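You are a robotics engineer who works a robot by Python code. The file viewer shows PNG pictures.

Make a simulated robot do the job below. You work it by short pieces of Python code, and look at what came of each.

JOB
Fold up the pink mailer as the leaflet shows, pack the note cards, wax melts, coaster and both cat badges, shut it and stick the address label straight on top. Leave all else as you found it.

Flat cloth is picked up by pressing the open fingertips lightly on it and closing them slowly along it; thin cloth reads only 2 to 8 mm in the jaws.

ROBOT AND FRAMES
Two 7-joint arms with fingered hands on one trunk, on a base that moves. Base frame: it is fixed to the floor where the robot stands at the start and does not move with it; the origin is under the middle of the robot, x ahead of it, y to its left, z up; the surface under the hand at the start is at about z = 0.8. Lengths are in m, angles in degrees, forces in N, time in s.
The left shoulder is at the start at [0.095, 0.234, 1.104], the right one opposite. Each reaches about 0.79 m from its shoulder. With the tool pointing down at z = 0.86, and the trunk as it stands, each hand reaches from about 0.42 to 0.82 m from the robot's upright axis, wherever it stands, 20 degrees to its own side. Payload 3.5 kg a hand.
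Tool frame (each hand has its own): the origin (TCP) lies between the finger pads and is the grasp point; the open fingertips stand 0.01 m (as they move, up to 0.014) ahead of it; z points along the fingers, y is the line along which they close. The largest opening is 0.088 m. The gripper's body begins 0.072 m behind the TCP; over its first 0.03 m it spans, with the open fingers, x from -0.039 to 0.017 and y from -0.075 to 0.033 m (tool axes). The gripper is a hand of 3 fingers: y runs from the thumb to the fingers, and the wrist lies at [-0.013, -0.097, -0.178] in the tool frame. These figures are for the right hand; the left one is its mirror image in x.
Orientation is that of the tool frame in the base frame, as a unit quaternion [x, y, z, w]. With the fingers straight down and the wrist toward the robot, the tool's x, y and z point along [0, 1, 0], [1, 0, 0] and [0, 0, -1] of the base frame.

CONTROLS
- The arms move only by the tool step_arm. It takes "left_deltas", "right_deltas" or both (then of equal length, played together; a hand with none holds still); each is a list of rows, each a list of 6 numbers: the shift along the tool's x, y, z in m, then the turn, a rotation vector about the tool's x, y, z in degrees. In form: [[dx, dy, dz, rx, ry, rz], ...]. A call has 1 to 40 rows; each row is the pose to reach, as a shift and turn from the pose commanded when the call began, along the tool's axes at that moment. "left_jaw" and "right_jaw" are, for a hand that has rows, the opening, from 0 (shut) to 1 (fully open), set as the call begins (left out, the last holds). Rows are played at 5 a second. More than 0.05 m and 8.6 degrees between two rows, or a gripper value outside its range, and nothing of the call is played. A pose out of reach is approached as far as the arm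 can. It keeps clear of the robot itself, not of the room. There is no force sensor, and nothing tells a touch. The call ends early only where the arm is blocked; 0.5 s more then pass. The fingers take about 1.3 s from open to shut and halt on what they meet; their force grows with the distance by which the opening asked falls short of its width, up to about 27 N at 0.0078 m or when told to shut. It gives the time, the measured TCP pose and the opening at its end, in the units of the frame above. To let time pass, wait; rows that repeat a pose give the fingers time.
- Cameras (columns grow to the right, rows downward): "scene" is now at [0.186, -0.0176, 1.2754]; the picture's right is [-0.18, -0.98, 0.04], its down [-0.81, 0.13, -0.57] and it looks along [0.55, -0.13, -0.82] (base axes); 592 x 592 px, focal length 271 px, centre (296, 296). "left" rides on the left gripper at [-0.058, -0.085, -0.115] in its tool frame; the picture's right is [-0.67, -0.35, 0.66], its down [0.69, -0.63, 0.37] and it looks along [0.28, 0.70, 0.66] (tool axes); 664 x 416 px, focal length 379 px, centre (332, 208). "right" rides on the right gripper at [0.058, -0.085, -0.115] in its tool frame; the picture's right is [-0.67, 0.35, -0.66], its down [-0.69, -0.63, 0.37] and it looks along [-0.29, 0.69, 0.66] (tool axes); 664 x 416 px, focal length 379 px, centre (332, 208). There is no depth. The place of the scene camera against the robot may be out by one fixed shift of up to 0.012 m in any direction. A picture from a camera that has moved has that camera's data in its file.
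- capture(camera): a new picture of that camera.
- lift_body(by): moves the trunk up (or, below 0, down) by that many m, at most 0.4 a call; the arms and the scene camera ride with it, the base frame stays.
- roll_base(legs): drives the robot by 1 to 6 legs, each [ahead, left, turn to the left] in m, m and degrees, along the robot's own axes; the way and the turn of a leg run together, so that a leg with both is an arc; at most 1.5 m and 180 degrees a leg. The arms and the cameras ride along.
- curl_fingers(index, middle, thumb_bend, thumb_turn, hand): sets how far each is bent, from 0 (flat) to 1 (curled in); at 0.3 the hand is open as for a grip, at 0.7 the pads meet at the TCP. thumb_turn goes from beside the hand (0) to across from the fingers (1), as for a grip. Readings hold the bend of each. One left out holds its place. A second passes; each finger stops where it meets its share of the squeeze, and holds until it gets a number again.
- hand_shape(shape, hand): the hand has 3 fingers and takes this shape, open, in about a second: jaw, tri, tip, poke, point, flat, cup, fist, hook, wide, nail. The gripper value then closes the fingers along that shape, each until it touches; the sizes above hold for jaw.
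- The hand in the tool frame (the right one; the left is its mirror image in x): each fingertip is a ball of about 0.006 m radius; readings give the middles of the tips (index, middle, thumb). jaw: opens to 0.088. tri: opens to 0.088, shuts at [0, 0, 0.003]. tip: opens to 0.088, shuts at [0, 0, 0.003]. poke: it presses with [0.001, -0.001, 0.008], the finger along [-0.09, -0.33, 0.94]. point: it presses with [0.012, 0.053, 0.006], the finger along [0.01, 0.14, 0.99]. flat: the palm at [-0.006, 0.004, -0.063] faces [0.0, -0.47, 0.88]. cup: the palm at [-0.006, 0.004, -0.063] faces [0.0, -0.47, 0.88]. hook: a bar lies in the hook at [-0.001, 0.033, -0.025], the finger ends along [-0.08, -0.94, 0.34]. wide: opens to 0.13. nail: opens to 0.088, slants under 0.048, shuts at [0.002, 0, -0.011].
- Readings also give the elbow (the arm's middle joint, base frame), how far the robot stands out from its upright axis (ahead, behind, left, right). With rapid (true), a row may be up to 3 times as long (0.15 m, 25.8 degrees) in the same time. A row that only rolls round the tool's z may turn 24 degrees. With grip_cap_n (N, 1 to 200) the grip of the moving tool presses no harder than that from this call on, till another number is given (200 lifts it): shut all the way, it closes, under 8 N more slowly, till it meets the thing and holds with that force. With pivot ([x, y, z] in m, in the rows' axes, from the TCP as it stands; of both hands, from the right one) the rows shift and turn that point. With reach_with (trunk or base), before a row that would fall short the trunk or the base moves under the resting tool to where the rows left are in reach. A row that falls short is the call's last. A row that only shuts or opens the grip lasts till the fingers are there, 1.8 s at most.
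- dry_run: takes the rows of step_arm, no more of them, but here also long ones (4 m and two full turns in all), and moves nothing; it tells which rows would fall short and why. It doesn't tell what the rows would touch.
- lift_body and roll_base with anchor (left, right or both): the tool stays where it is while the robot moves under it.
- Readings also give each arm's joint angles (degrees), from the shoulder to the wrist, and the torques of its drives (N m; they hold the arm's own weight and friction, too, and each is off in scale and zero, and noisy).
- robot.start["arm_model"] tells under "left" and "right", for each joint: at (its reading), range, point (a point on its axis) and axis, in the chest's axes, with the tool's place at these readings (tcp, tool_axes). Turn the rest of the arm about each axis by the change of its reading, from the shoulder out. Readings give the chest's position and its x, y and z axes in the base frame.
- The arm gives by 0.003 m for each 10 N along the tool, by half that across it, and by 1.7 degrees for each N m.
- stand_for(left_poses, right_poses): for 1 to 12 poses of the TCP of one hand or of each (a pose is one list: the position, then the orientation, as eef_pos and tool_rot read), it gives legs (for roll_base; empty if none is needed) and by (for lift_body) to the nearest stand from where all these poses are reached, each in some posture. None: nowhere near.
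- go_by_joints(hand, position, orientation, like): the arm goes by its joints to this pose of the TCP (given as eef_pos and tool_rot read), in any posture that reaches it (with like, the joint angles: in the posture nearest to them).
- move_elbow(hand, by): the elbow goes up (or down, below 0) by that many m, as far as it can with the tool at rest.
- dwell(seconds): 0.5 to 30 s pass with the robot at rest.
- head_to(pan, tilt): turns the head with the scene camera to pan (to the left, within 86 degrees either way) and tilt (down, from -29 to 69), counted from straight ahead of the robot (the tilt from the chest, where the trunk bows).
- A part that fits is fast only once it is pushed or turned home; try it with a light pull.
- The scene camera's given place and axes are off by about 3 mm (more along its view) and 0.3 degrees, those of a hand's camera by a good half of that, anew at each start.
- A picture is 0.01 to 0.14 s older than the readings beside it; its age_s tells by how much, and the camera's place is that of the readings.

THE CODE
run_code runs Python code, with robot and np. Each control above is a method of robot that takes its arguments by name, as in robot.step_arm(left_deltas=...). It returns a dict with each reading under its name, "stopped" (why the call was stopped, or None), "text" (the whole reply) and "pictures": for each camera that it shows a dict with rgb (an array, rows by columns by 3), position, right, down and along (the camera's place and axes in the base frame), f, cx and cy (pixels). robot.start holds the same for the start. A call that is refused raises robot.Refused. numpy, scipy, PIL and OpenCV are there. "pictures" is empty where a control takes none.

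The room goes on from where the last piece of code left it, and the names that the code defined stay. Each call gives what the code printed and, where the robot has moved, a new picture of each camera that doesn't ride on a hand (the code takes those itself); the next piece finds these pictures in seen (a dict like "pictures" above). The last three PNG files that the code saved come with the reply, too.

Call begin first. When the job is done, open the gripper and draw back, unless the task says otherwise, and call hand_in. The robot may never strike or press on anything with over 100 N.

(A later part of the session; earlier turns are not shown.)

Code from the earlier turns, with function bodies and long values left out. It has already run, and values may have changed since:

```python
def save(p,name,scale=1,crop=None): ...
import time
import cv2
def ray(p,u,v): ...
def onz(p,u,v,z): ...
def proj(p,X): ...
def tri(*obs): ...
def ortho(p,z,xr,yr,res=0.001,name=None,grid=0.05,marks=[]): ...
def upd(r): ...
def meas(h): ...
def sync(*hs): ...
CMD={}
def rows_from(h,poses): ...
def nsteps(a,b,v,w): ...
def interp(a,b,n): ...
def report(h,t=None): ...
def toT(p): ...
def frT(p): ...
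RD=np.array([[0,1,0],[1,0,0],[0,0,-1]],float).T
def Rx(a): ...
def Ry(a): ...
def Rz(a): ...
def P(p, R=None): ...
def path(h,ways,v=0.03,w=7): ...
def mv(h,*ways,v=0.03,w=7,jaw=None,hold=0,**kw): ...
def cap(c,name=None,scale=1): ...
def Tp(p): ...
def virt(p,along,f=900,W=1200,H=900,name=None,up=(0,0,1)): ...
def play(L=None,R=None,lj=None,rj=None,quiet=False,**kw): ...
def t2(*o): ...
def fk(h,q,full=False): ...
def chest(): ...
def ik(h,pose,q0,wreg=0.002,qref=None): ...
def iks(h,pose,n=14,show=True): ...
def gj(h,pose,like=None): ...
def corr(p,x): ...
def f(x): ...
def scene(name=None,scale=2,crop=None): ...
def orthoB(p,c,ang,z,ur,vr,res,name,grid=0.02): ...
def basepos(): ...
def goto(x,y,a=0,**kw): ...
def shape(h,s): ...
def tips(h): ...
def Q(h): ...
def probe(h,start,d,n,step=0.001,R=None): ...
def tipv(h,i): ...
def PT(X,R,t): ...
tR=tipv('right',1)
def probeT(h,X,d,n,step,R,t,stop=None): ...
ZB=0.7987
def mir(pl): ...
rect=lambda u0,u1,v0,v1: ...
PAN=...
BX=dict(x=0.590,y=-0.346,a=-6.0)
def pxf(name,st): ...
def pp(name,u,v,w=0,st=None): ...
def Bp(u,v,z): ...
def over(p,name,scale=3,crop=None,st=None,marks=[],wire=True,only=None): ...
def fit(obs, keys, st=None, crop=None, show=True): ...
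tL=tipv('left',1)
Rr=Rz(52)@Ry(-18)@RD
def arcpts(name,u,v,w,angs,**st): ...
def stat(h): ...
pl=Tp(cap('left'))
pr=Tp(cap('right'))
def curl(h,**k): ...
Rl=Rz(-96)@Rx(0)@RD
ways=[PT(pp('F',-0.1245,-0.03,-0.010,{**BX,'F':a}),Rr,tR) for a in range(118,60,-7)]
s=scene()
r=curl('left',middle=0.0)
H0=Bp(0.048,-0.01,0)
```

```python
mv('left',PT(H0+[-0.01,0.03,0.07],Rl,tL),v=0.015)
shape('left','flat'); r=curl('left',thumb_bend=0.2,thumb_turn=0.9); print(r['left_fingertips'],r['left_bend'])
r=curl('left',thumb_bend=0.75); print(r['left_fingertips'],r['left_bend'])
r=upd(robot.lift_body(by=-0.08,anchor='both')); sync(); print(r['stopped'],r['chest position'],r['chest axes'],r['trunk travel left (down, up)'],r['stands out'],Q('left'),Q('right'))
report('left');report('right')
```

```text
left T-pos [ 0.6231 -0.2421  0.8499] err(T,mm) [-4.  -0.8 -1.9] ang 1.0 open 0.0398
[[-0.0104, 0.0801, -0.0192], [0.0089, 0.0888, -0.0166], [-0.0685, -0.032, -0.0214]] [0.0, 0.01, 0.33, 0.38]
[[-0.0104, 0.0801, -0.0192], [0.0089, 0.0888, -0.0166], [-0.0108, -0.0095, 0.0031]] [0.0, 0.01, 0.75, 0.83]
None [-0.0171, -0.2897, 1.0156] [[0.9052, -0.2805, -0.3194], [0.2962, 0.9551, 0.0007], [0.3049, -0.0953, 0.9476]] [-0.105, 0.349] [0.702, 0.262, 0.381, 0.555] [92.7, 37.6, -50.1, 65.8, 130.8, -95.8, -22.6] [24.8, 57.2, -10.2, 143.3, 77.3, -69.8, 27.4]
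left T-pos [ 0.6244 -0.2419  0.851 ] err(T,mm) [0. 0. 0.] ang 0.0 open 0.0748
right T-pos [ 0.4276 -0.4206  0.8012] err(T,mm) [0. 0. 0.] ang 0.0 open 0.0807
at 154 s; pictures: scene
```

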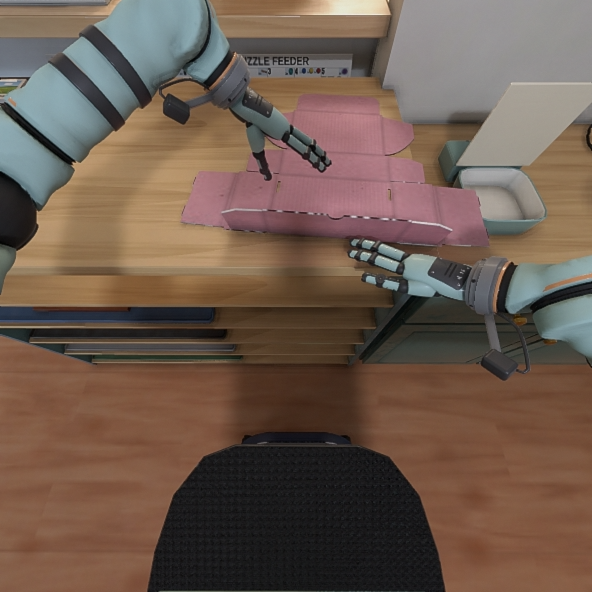

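```python
r=curl('left',thumb_bend=1.0,thumb_turn=0.95); print(r['left_fingertips'],r['left_bend'])
goto(-0.03,-0.27,anchor='both'); print(Q('left'),Q('right'))
upd(robot.head_to(pan=-5,tilt=30))
Rl=Rz(-96)@Ry(8)@RD
mv('left',PT(H0+[0,0,0.05],Rl,tL),PT(H0+[0,0,0.002],Rl,tL),v=0.01)
stat('left')
s=scene(); over(s,'b.png',4,(150,180,450,380),st={**BX,'F':82})
```

```text
[[-0.0104, 0.0801, -0.0192], [0.0089, 0.0888, -0.0166], [-0.0185, 0.0277, -0.0235]] [0.0, 0.01, 1.0, 0.51]
base [-0.034  -0.2726 -0.3   ] None
[96.8, 31.0, -49.6, 49.7, 131.5, -99.1, -29.5] [29.0, 57.3, -11.3, 136.6, 80.5, -68.1, 23.0]
left T-pos [ 0.6397 -0.2705  0.7998] err(T,mm) [ 2.4 -0.8  3.4] ang 0.8 open 0.0395
left T-pos [ 0.6397 -0.2705  0.7998] err(T,mm) [ 2.4 -0.8  3.4] ang 0.8 open 0.0395
   tips  [[0.6211, -0.3509, 0.8087], [0.6399, -0.3637, 0.8075], [0.6052, -0.3059, 0.8342]] [0.0, 0.0, 0.98, 0.09] [13.31, 3.97, 2.09, 2.14, 0.14, 0.04, -0.03]
at 160 s; pictures: scene, b.png
```

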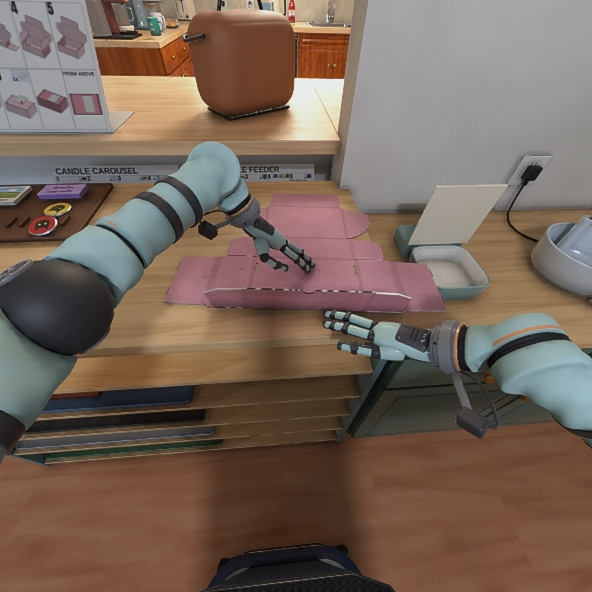

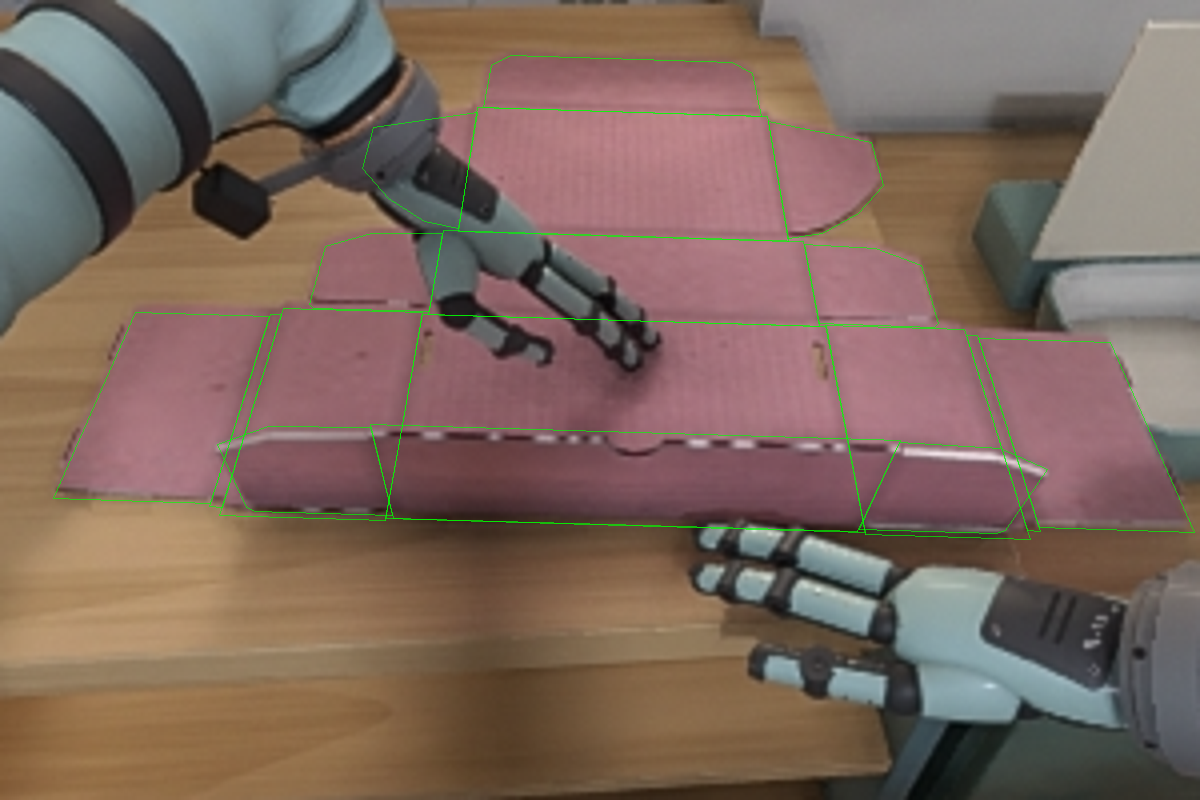

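```python
BX.update(x=0.592,y=-0.3455,a=-5.7)
ways=[PT(pp('F',-0.1245,-0.03,-0.010,{**BX,'F':a}),Rr,tR) for a in list(range(71,135,7))]
mv('right',*ways,v=0.01,hold=10)
s=scene(); over(s,'a.png',4,(150,180,450,380),st={**BX,'F':134})
ways=[PT(pp('F',-0.1245,-0.03,-0.010,{**BX,'F':a}),Rr,tR) for a in range(127,60,-7)]
mv('right',*ways,v=0.01)
s=scene(); over(s,'b.png',4,(150,180,450,380),st={**BX,'F':88})
```

```text
right T-pos [ 0.4924 -0.4274  0.8029] err(T,mm) [-2.2  1.2  1.2] ang 0.6 open 0.0807
right T-pos [ 0.4295 -0.4222  0.7999] err(T,mm) [-1.2  0.1 -0.3] ang 0.3 open 0.0807
at 167 s; pictures: scene, a.png, b.png
```

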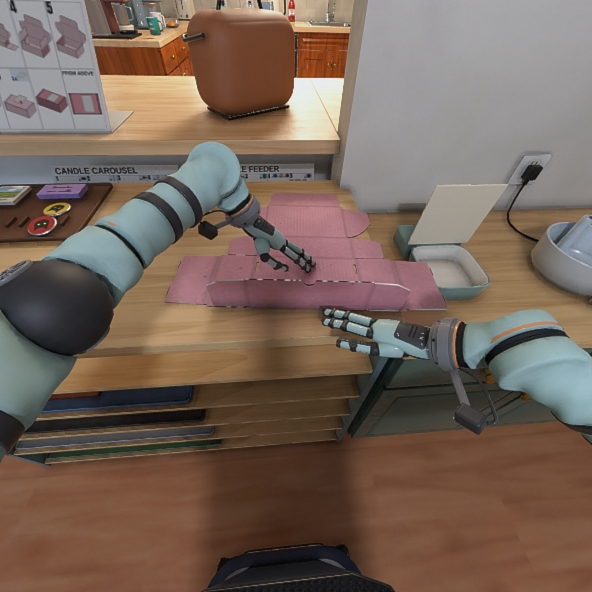

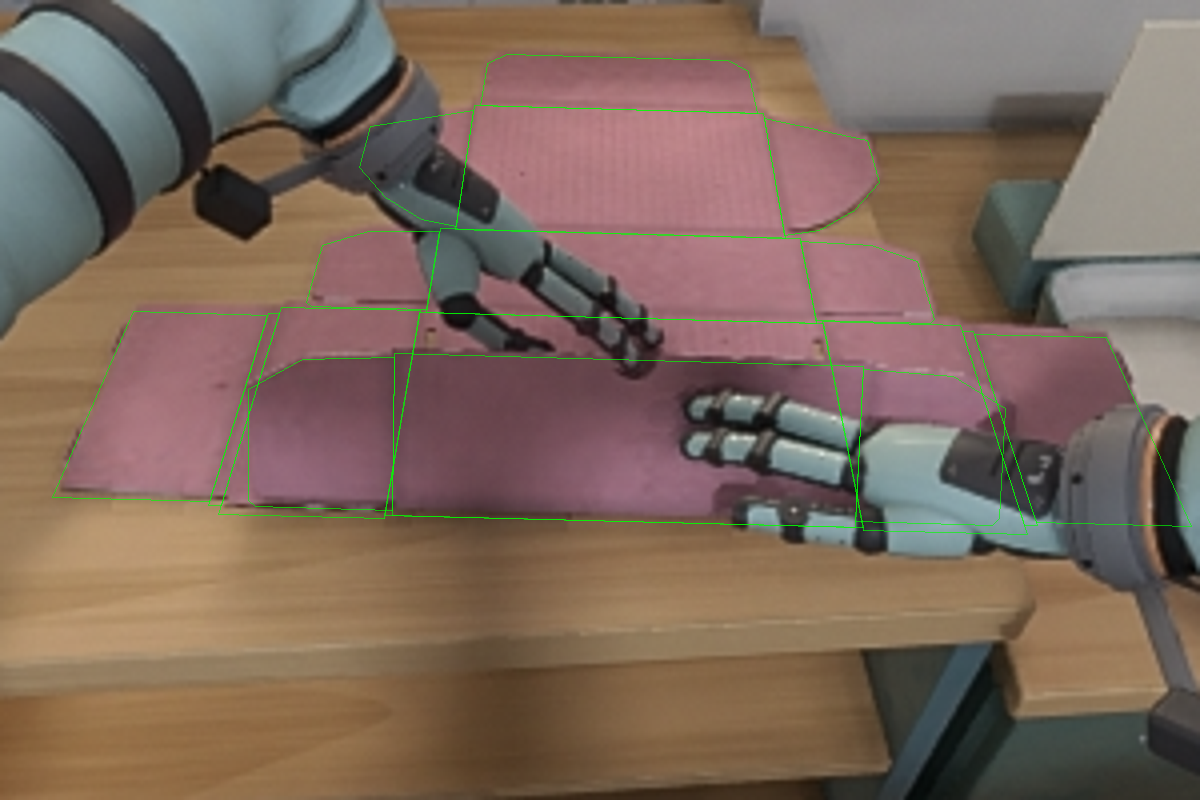

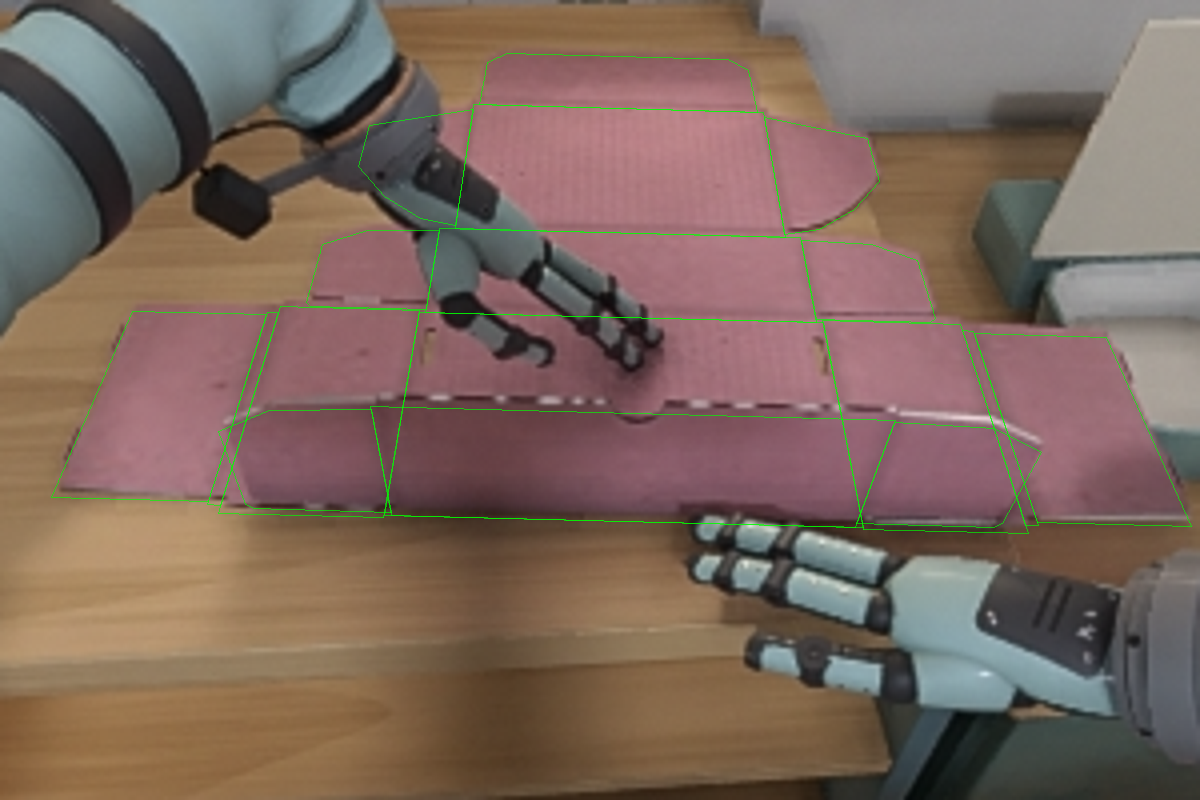

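```python
from scipy.ndimage import gaussian_filter, binary_erosion
def pinkness(p):
    im=p['rgb'].astype(float); R,G,B=im[...,0],im[...,1],im[...,2]; L=(R+G+B)/3+1
    f=(B-G)/L; w=((R-G)/L>0.12)&(L>45)
    return np.clip((f+0.26)/0.28,0,1),binary_erosion(w,iterations=1)
def rmask(p,st,shape_,ss=3):
    m=np.zeros((shape_[0]*ss,shape_[1]*ss),np.uint8)
    for k,(_,_,_,pl) in PAN.items():
        R,t=pxf(k,st); X=np.array([[u,v,0] for u,v in pl])@R.T+t; d=X-p['position']; z=d@p['along']
        if z.min()<0.02: continue
        q=np.c_[p['cx']+p['f']*(d@p['right'])/z,p['cy']+p['f']*(d@p['down'])/z]*ss-0.5
        cv2.fillPoly(m,[np.round(np.clip(q,-2e4,2e4)*16).astype(np.int32)],255,cv2.LINE_8,4)
    return cv2.resize(m,shape_[::-1],interpolation=cv2.INTER_AREA)/255.
def sfit(pics,keys,st=None,sig=(4,1.5,0.8)):
    st=dict(st or BX)
    if isinstance(pics,dict): pics=[pics]
    sc=np.array([0.001 if k in('x','y','z') else (0.3 if k=='a' else 1.5) for k in keys])
    pk=[pinkness(p) for p in pics]
    for sg in sig:
        x0=np.array([st.get(k,ZB if k=='z' else 0) for k in keys],float)
        def mk(x): s=dict(st); s.update(dict(zip(keys,map(float,x0+x*sc)))); return s
        band=[cv2.dilate((rmask(p,st,P_.shape)>0).astype(np.uint8),np.ones((int(6*sg+5),)*2,np.uint8))>0 for p,(P_,w) in zip(pics,pk)]
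        def f(x):
            return np.concatenate([cv2.GaussianBlur((rmask(p,mk(x),P_.shape)-P_)*w*b,(0,0),sg)[b] for p,(P_,w),b in zip(pics,pk,band)]+[x*0.05])
        x=np.zeros(len(keys))
        for it in range(5):
            r0=f(x);J=np.array([(f(x+e*max(1,sg/2))-f(x-e*max(1,sg/2)))/(2*max(1,sg/2)) for e in np.eye(len(keys))]).T
            dx=-np.linalg.lstsq(J,r0,rcond=None)[0]; x+=np.clip(dx,-12,12)
            if np.abs(dx).max()<0.15: break
        st=mk(x)
    print({k:round(st[k],4 if k in 'xyz' else 1) for k in keys}); return st
mv('left',PT(H0+[0,0.0,0.06],Rl,tL),P([0.55,-0.10,0.97],Rz(-50)@RD))
mv('right',PT([0.45,-0.55,0.93],Rr,tR))
shape('left','jaw')
s=scene(); BX['F']=91
t0=time.time(); BX=sfit(s,['x','y','a']); print(time.time()-t0)
over(s,'b.png',4,(150,180,450,380))
```

```text
left T-pos [ 0.5509 -0.0996  0.9706] err(T,mm) [0.9 0.4 0.6] ang 0.3 open 0.0393
right T-pos [ 0.3927 -0.6064  0.8868] err(T,mm) [-1.2  0.7  0.3] ang 0.3 open 0.0807
{'x': 0.5958, 'y': -0.3469, 'a': -5.7}
1.269557237625122
at 173 s; pictures: scene, b.png
```

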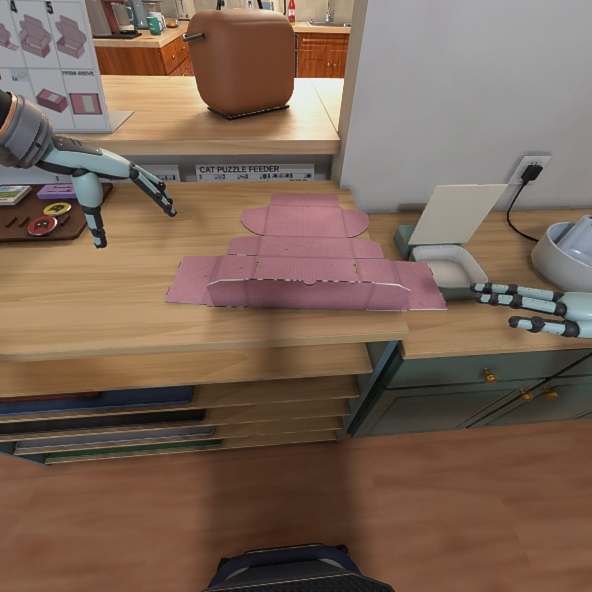

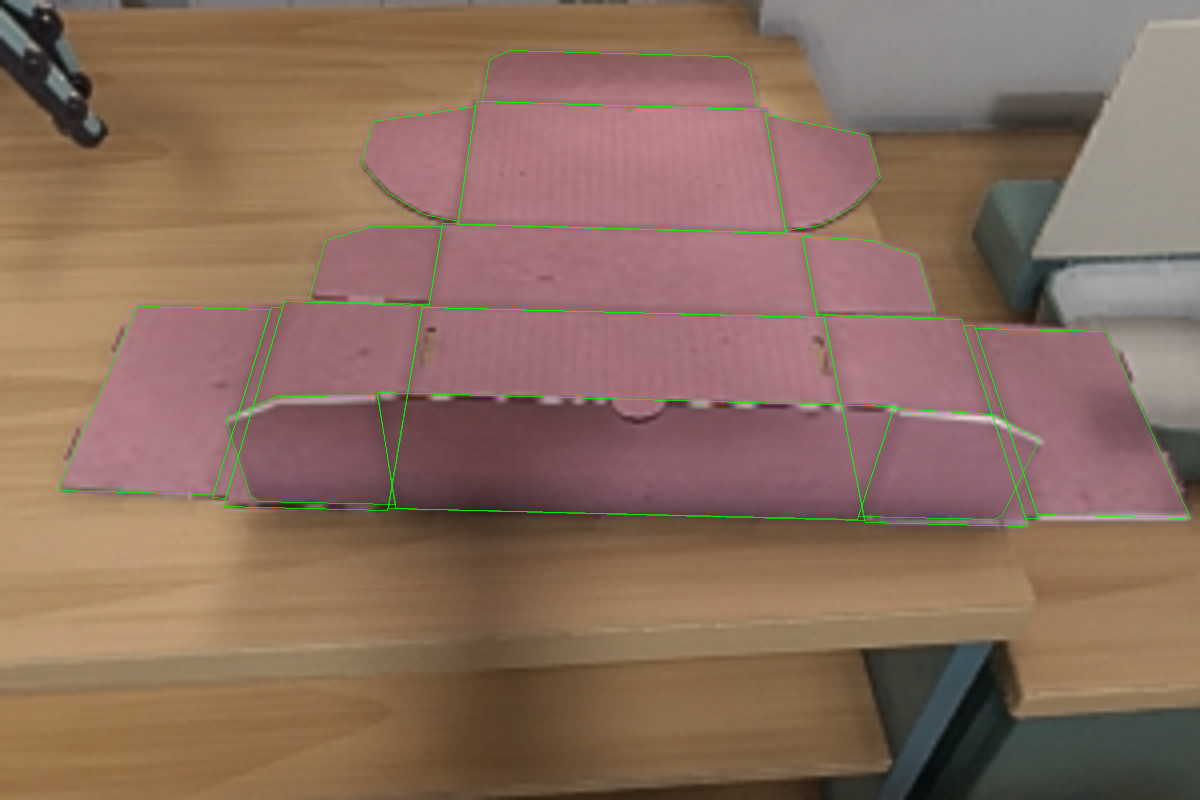

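```python
def holdF(st,v=0.035,h=0.048):
    X=pp('base',-0.0703,v,h,st); return P(X,Rz(st['a'])@RD)
q=Q('left')
for st in [BX,dict(x=0.57,y=-0.14,a=-15),dict(x=0.57,y=-0.12,a=-50),dict(x=0.555,y=-0.12,a=-90)]:
    o=ik('left',holdF(st),q); q=o['q']; print(o)
print(Q('left'))
```

```text
{'q': array([ 107.,   37.,  -76.,  101.,   87., -100.,  116.]), 'ep': np.float64(0.0), 'ea': np.float64(0.0), 'margin': 43, 'elbow': array([0.394, 0.001, 1.038])}
{'q': array([ 80.,  76., -55., 124.,  85., -83.,  80.]), 'ep': np.float64(0.0), 'ea': np.float64(0.0), 'margin': 20, 'elbow': array([0.279, 0.199, 1.013])}
{'q': array([ 64.,  69., -31., 101., 110., -81.,  14.]), 'ep': np.float64(0.0), 'ea': np.float64(0.0), 'margin': 43, 'elbow': array([0.271, 0.199, 0.955])}
{'q': array([  76.,   51.,  -28.,   68.,  135., -114.,  -24.]), 'ep': np.float64(0.0), 'ea': np.float64(0.0), 'margin': 29, 'elbow': array([0.338, 0.123, 0.942])}
[94.1, 73.0, -48.3, 100.1, 122.8, -85.3, 26.0]
at 173 s; pictures: none, as the robot has not moved
```

```python
mv('left',holdF(BX,h=0.13),jaw=0.45)
mv('left',holdF(BX),v=0.015)
print(Q('left'))
pl=Tp(cap('left')); over(pl,'l.png',1.5)
```

```text
left T-pos [ 0.5297 -0.3055  0.9282] err(T,mm) [ 0.4 -0.3 -0.5] ang 0.3 open 0.0395
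left T-pos [ 0.529  -0.3054  0.8467] err(T,mm) [-0.4 -0.3  0. ] ang 0.2 open 0.0395
[110.3, 37.8, -79.5, 102.5, 87.7, -97.0, 117.0]
at 177 s; pictures: scene, l.png
```

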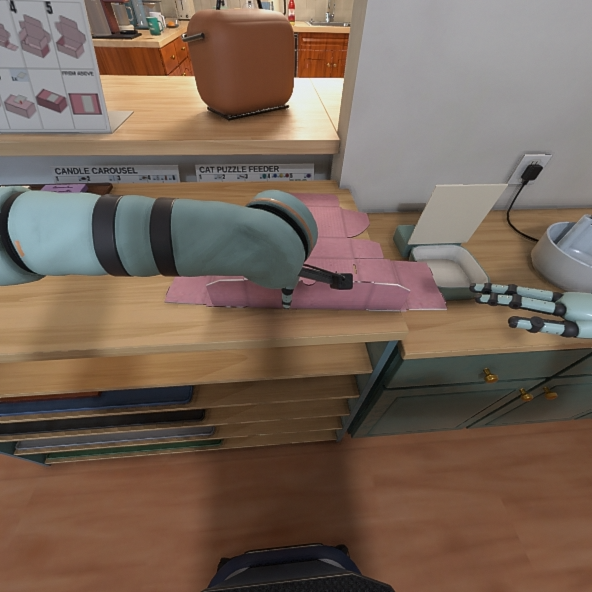

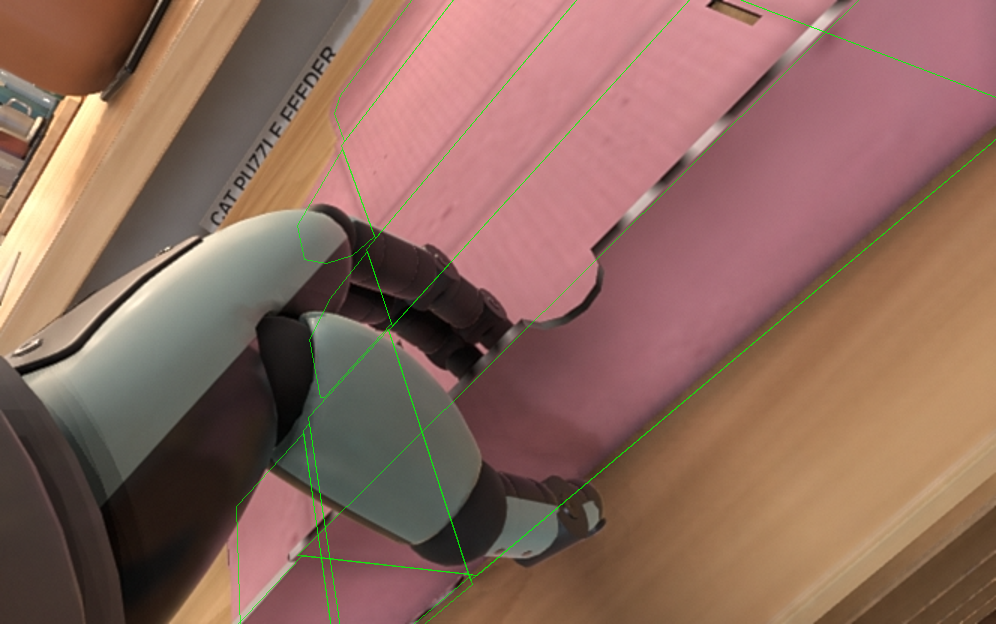

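```python
def grip(h,j,n=2,**kw):
    r=play(L=[CMD[h]]*n,lj=j,quiet=True,**kw) if h=='left' else play(R=[CMD[h]]*n,rj=j,quiet=True,**kw)
    print(h,'opening',r[h+'_opening'],r[h+'_fingertips']); return r
grip('left',0.0)
tg=dict(x=0.575,y=-0.14,a=-12)
mv('left',holdF(tg,h=0.049),v=0.012)
s=scene(); BX.update(tg); BX=sfit(s,['x','y','a']); over(s,'b.png',3,(20,160,420,400))
```

```text
left opening 0.0001 [[-0.0051, 0.0042, 0.0037], [0.0088, 0.0036, 0.0022], [0.0001, -0.0056, 0.002]]
left T-pos [ 0.5124 -0.0907  0.8485] err(T,mm) [-1.1  0.4  0.8] ang 0.4 open 0.0001
{'x': 0.5714, 'y': -0.1421, 'a': -14.3}
at 183 s; pictures: scene, b.png
```

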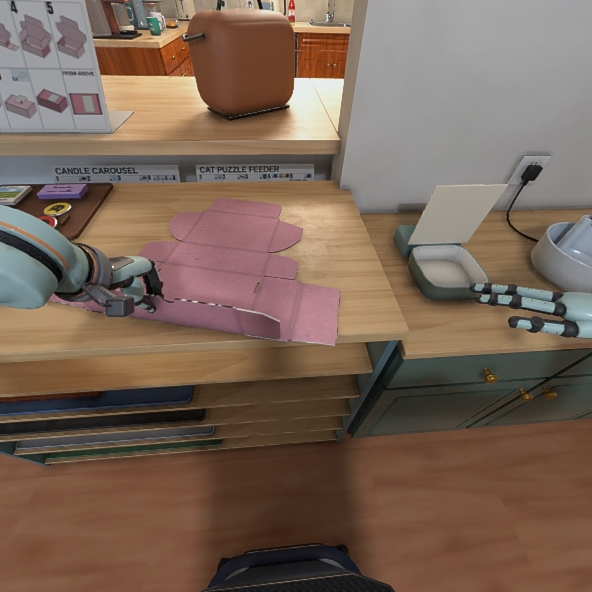

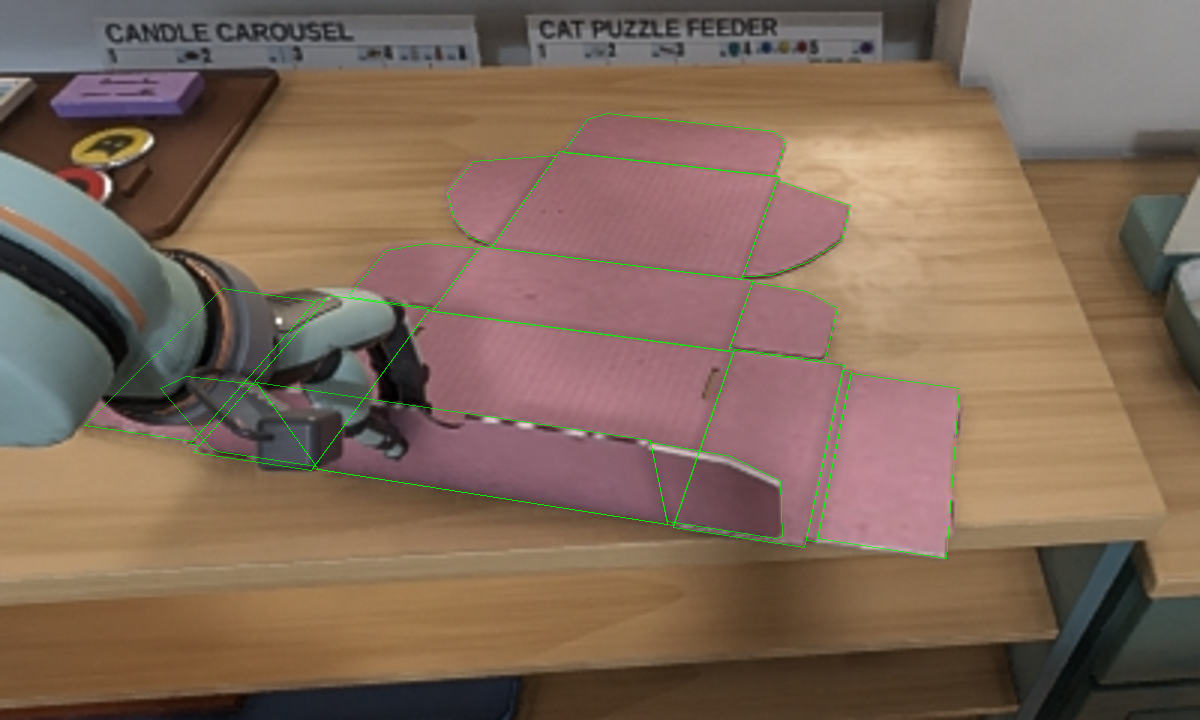

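```python
ways=[holdF(dict(x=0.575-0.04*k/8,y=-0.14+0.03*k/8,a=-12-78*k/8),h=0.049) for k in range(1,9)]
mv('left',*ways,v=0.012,w=4)
s=scene(); BX.update(x=0.535,y=-0.11,a=-88); BX=sfit(s,['x','y','a']); over(s,'b.png',3,(20,160,420,460))
```

```text
left T-pos [ 0.5713 -0.0406  0.8477] err(T,mm) [ 1.3 -0.9  0. ] ang 0.2 open 0.0001
{'x': 0.5717, 'y': -0.118, 'a': -76.6}
at 188 s; pictures: scene, b.png
```

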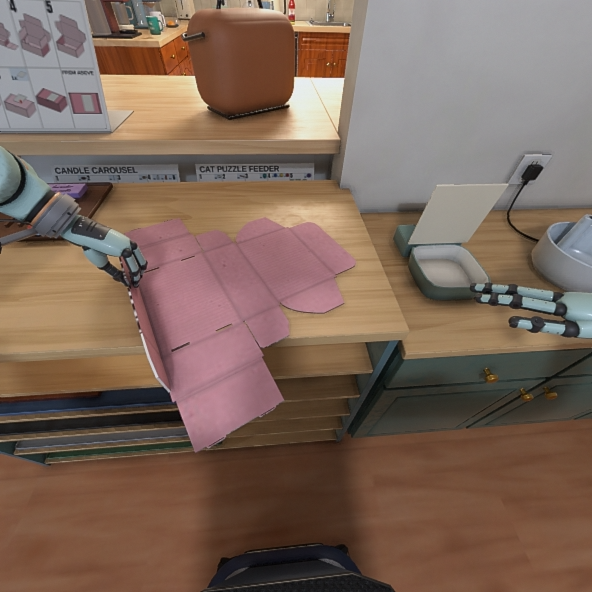

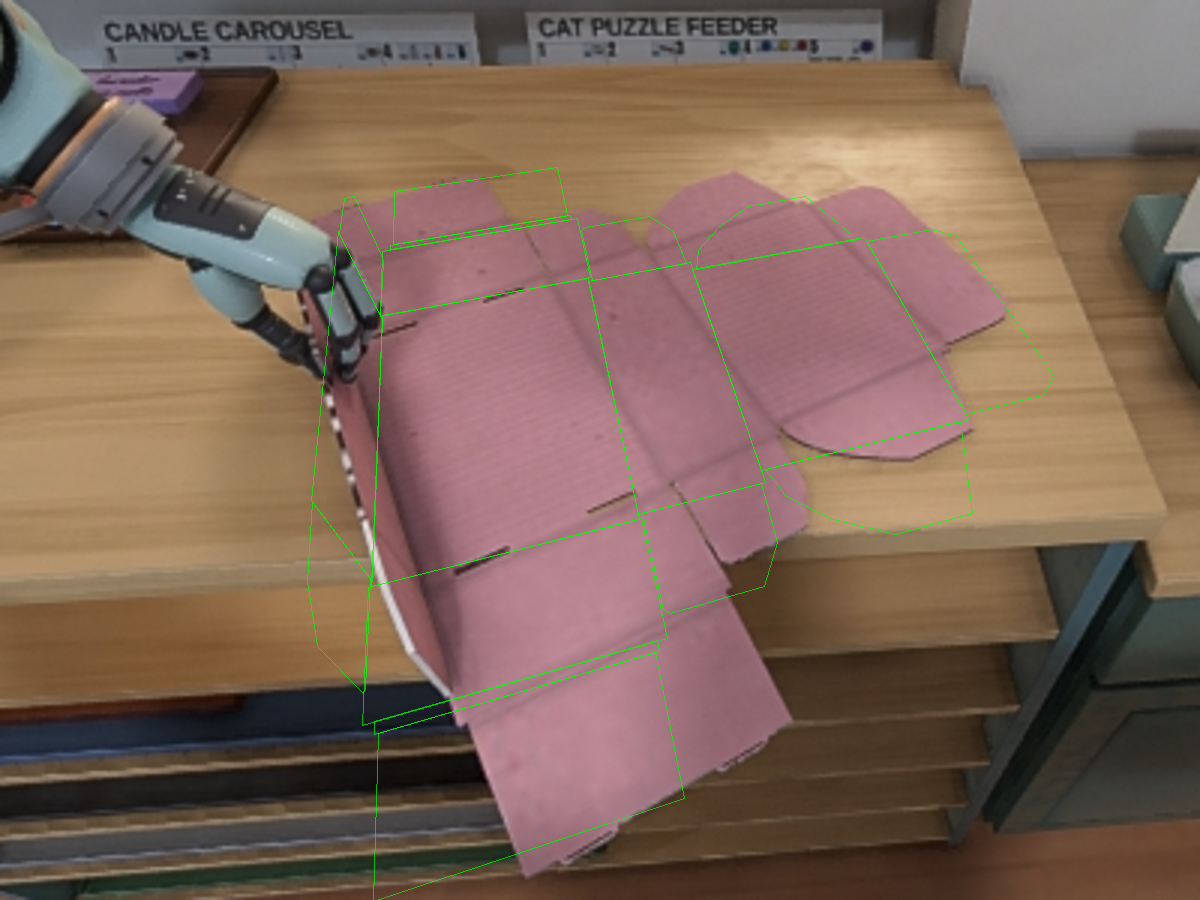

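```python
X=toT(CMD['left'][0])
mv('left',P(X-[0,0,0.001],Rz(-70)@RD),w=4)
grip('left',0.4)
s=scene(); BX.update(x=0.565,y=-0.115,a=-65); BX=sfit(s,['x','y','a'],sig=(6,4,1.5,0.8)); over(s,'b.png',3,(20,160,420,460))
print(Rz(BX['a']).T@(X-Bp(0,0,0)))
```

```text
left T-pos [ 0.5708 -0.0403  0.8481] err(T,mm) [ 0.8 -0.6  1.4] ang 0.4 open 0.0001
left opening 0.0353 [[-0.0056, 0.0231, 0.0027], [0.0095, 0.0239, 0.0045], [-0.0004, -0.0234, 0.0024]]
{'x': 0.5652, 'y': -0.1158, 'a': -64.9}
[-0.0669  0.0366  0.049 ]
at 192 s; pictures: scene, b.png
```

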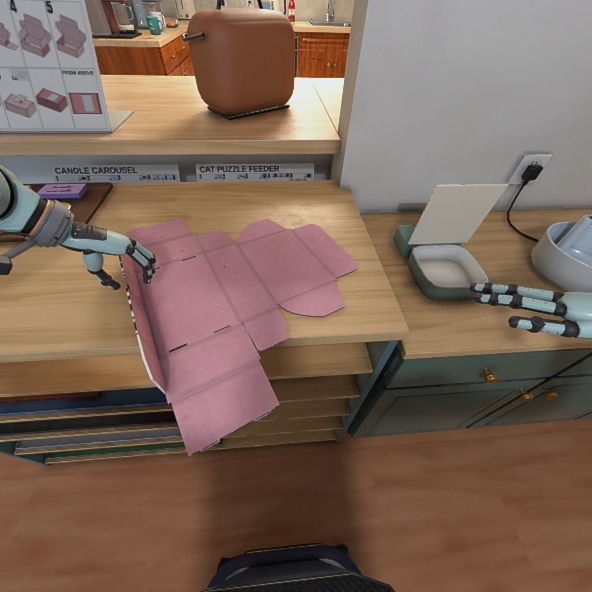

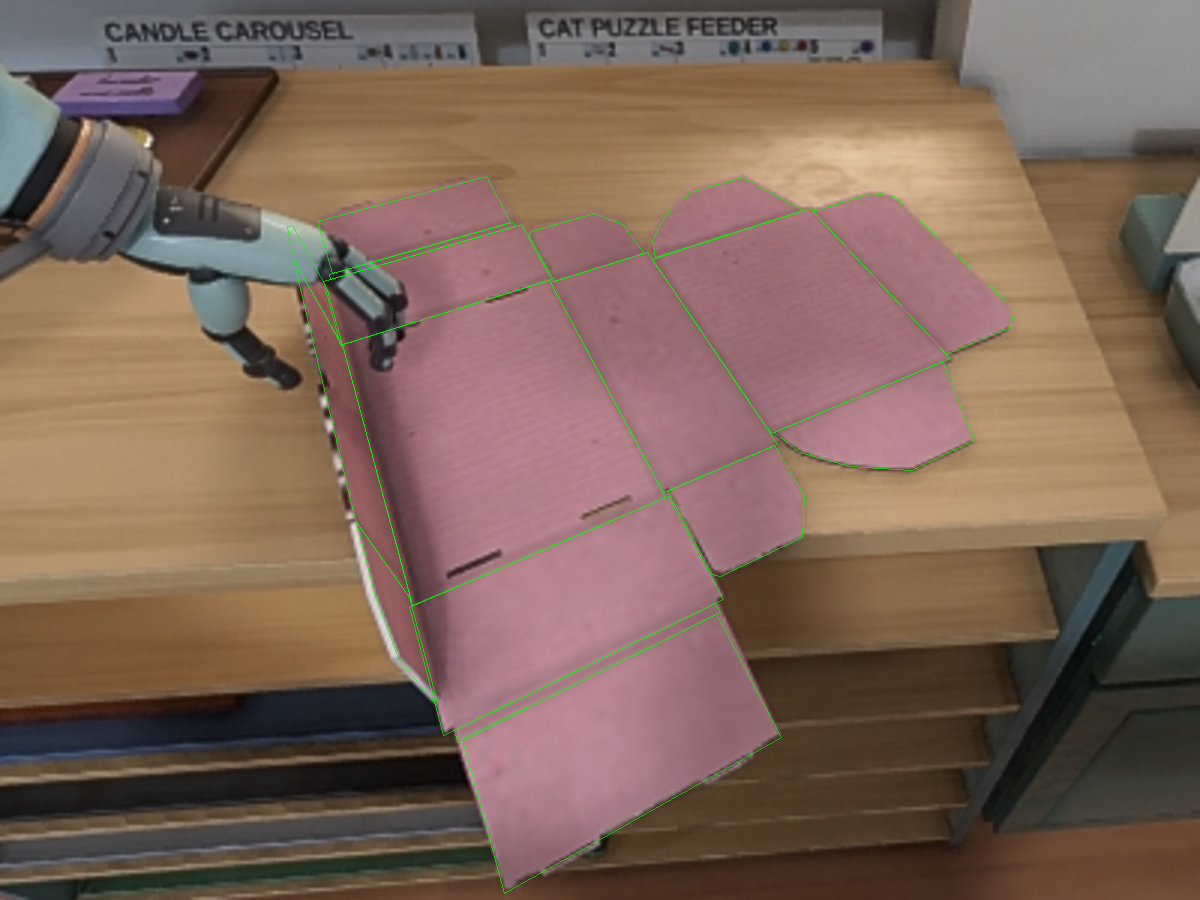

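```python
mv('left',holdF(BX,h=0.045),v=0.01,w=4)
grip('left',0.0)
st0=dict(BX)
ways=[holdF(dict(x=st0['x']+(0.535-st0['x'])*k/4,y=st0['y']+(-0.10-st0['y'])*k/4,a=st0['a']+(-93-st0['a'])*k/4),h=0.044) for k in range(1,5)]
mv('left',*ways,v=0.008,w=2.5)
s=scene(); BX.update(x=0.54,y=-0.10,a=-85); BX=sfit(s,['x','y','a'],sig=(8,6,4,1.5,0.8)); over(s,'b.png',3,(20,160,420,480))
```

```text
left T-pos [ 0.5684 -0.0377  0.8424] err(T,mm) [ 1.2 -0.5 -1.3] ang 0.1 open 0.0351
left opening 0.0 [[-0.0054, 0.0011, 0.0029], [0.0097, 0.0019, 0.0025], [0.001, -0.0082, 0.0024]]
left T-pos [ 0.5738 -0.031   0.8428] err(T,mm) [0.2 0.6 0.1] ang 0.4 open 0.0
{'x': 0.5616, 'y': -0.1045, 'a': -69.5}
at 198 s; pictures: scene, b.png
```

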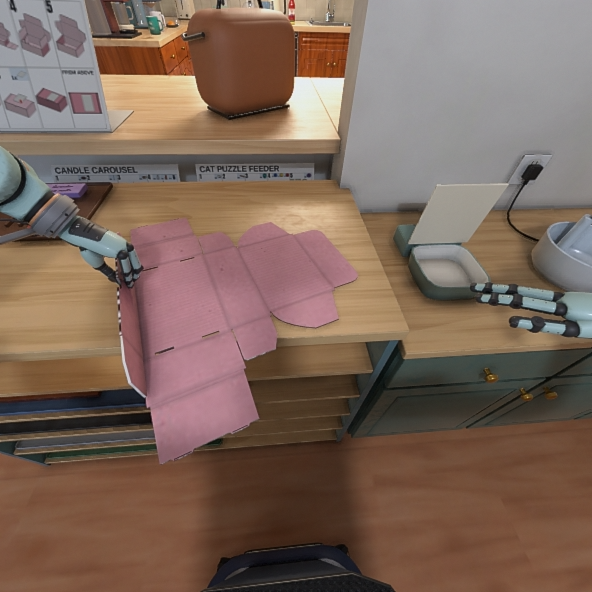

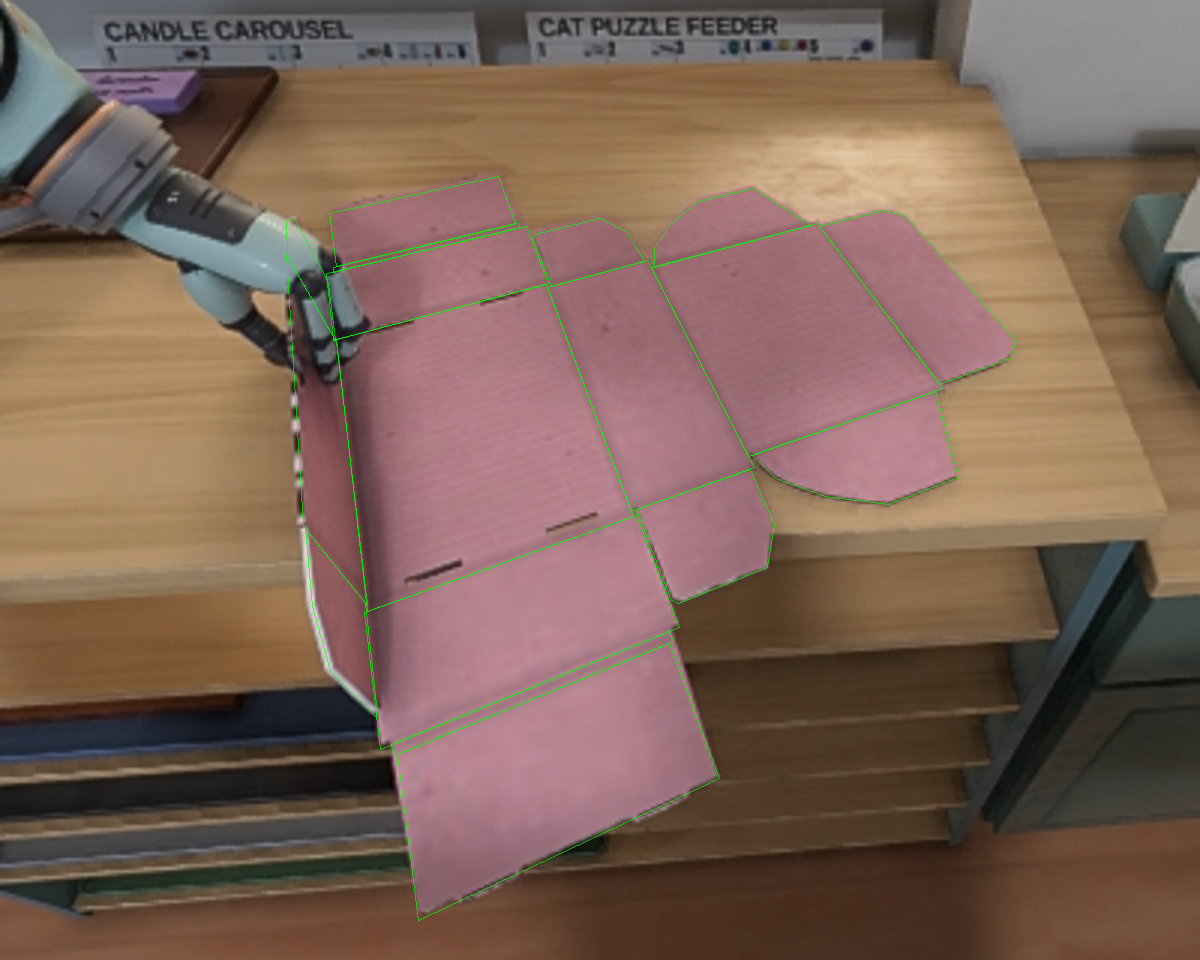

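```python
shape('right','point'); tP=tipv('right',0); print(tP)
piv=toT(CMD['left'][0])
def about(st,a,piv):
    c=np.array([st['x'],st['y'],0]);pv=np.array([piv[0],piv[1],0]); c2=pv+Rz(a-st['a'])@(c-pv); return {**st,'x':c2[0],'y':c2[1],'a':a}
Rp=Rz(80)@Ry(-10)@RD
w0=[PT(pp('base',0.10,-0.21,0.06),Rp,tP),PT(pp('base',0.10,-0.21,-0.010),Rp,tP)]
w1=[PT(pp('base',0.072,-0.21,-0.010,about(BX,a,piv)),Rp,tP) for a in np.linspace(BX['a'],-90,6)]
q=Q('right')
for w_ in w0+w1[::5]:
    o=ik('right',w_,q);q=o['q'];print(o)
print(robot.dry_run(right_deltas=rows_from('right',w0+w1))['text'])
```

```text
[ 0.0126  0.0543 -0.0001]
{'q': array([ 66.,  58., -38., 128., 105., -73.,  16.]), 'ep': np.float64(0.0), 'ea': np.float64(0.0), 'margin': 16, 'elbow': array([ 0.301, -0.711,  0.92 ])}
{'q': array([ 57.,  54., -40., 126.,  95., -69.,   9.]), 'ep': np.float64(0.0), 'ea': np.float64(0.0), 'margin': 18, 'elbow': array([ 0.277, -0.708,  0.873])}
{'q': array([ 59.,  50., -43., 127.,  90., -70.,  15.]), 'ep': np.float64(0.0), 'ea': np.float64(0.0), 'margin': 17, 'elbow': array([ 0.291, -0.689,  0.867])}
{'q': array([ 63.,  36., -53., 132.,  75., -80.,  37.]), 'ep': np.float64(0.0), 'ea': np.float64(0.0), 'margin': 12, 'elbow': array([ 0.315, -0.618,  0.836])}
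every row is in reach
right fingertips at the last pose, as now bent (base frame): [[0.262, -0.256, 0.788], [0.249, -0.324, 0.822], [0.245, -0.28, 0.806]]
at 198 s; pictures: scene
```

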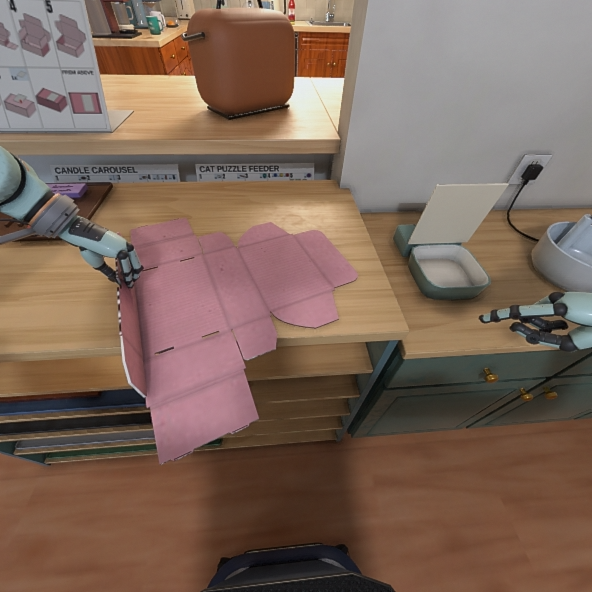

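```python
Rp=Rz(80)@Ry(5)@RD
w0=[PT(pp('base',0.10,-0.21,0.06),Rp,tP),PT(pp('base',0.10,-0.21,-0.010),Rp,tP)]
w1=[PT(pp('base',0.072,-0.21,-0.010,about(BX,a,piv)),Rp,tP) for a in np.linspace(BX['a'],-90,6)]
mv('right',w0[0]); mv('right',w0[1],v=0.015); mv('right',*w1,v=0.008)
BX=about(BX,-90,piv)
mv('right',PT(pp('base',0.10,-0.21,-0.01),Rp,tP),PT(pp('base',0.25,-0.21,0.06),Rp,tP),v=0.02)
s=scene(); BX=sfit(s,['x','y','a'],sig=(6,4,1.5,0.8)); over(s,'b.png',3,(20,160,420,480))
```

```text
right T-pos [ 0.4004 -0.3249  0.8641] err(T,mm) [-2.4  2.2  0.8] ang 0.4 open 0.0
right T-pos [ 0.401  -0.326   0.7937] err(T,mm) [-1.8  1.1  0.4] ang 0.2 open 0.0
right T-pos [ 0.3296 -0.2218  0.7935] err(T,mm) [-0.2  1.3  0.2] ang 0.2 open 0.0
right T-pos [ 0.3287 -0.4008  0.8616] err(T,mm) [-1.2  0.4 -1.7] ang 0.2 open 0.0
{'x': 0.5376, 'y': -0.0949, 'a': -90.6}
at 210 s; pictures: scene, b.png
```

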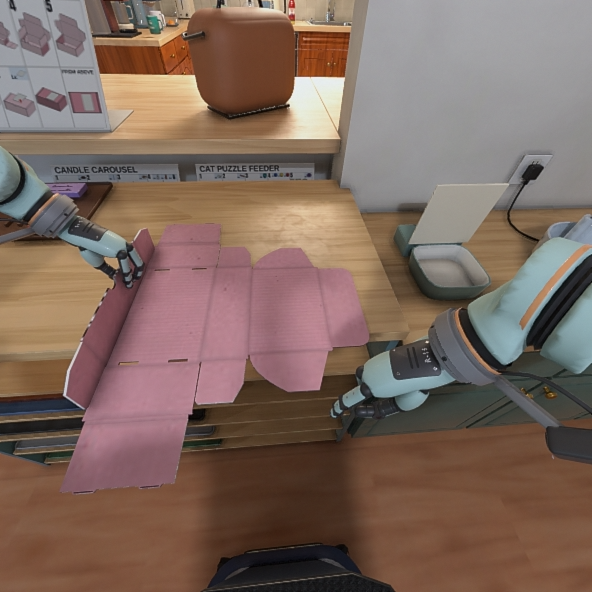

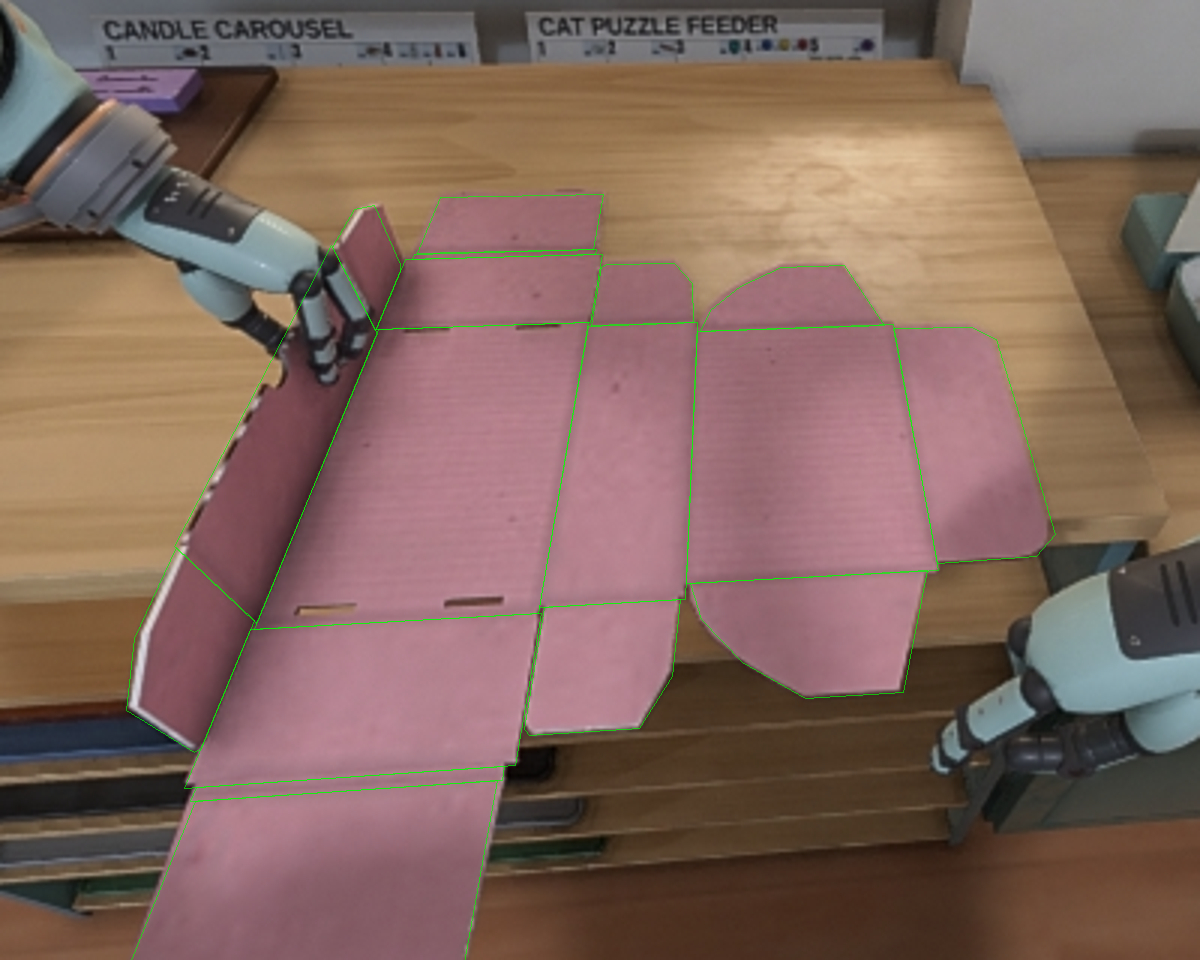

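```python
grip('left',0.4)
X=toT(CMD['left'][0]); mv('left',P(X+[0,0,0.09],Rz(-90)@RD),v=0.02)
shape('left','flat'); r=curl('left',index=0.22,middle=0.25); print(r['left_fingertips']); tL2=tipv('left',1)
mv('right',P([0.38,-0.46,0.88],Rz(65)@RD)); shape('right','flat')
goto(-0.05,-0.20)
upd(robot.head_to(pan=0,tilt=33))
s=scene(); BX=sfit(s,['x','y','a'],sig=(3,1.5,0.8))
Rl=Rz(-85)@Ry(-8)@RD
H0=Bp(0.04,-0.035,0); print(H0,ik('left',PT(H0,Rl,tL2),Q('left')))
Rr=Rz(60)@Ry(-28)@RD
q=Q('right')
for a in(0,45,90,134):
    o=ik('right',PT(pp('B',0.17,-0.086,-0.012,{**BX,'B':a}),Rr,tR),q);q=o['q'];print(o)
```

```text
left opening 0.0336 [[-0.0046, 0.0231, 0.0038], [0.0093, 0.0247, 0.0037], [0.0004, -0.0252, 0.0025]]
left T-pos [ 0.5723 -0.0315  0.9333] err(T,mm) [-1.3  0.2  0.6] ang 0.5 open 0.0334
[[-0.0055, 0.0586, -0.0031], [0.0088, 0.0585, 0.0021], [-0.0342, 0.0478, -0.0399]]
right T-pos [ 0.3779 -0.4585  0.8776] err(T,mm) [-2.1  1.5 -2.4] ang 0.3 open 0.0
base [-0.0511 -0.2019  0.1   ] None
{'x': 0.5376, 'y': -0.0947, 'a': -90.5}
[ 0.5022 -0.1344  0.7987] {'q': array([ 62.,  55., -33., 101., 120., -82., -17.]), 'ep': np.float64(0.0), 'ea': np.float64(0.0), 'margin': 43, 'elbow': array([0.279, 0.228, 0.894])}
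{'q': array([ 26.,  60., -27., 127.,  77., -34.,  -7.]), 'ep': np.float64(0.0), 'ea': np.float64(0.0), 'margin': 17, 'elbow': array([ 0.139, -0.685,  0.84 ])}
{'q': array([ 29.,  47., -13., 134.,  81., -62.,   8.]), 'ep': np.float64(0.0), 'ea': np.float64(0.0), 'margin': 10, 'elbow': array([ 0.156, -0.644,  0.797])}
{'q': array([ 42.,  38., -21., 136.,  73., -76.,  27.]), 'ep': np.float64(0.0), 'ea': np.float64(0.0), 'margin': 8, 'elbow': array([ 0.22 , -0.589,  0.787])}
{'q': array([ 49.,  30., -35., 130.,  57., -73.,  35.]), 'ep': np.float64(0.0), 'ea': np.float64(0.0), 'margin': 14, 'elbow': array([ 0.252, -0.542,  0.784])}
at 221 s; pictures: scene
```

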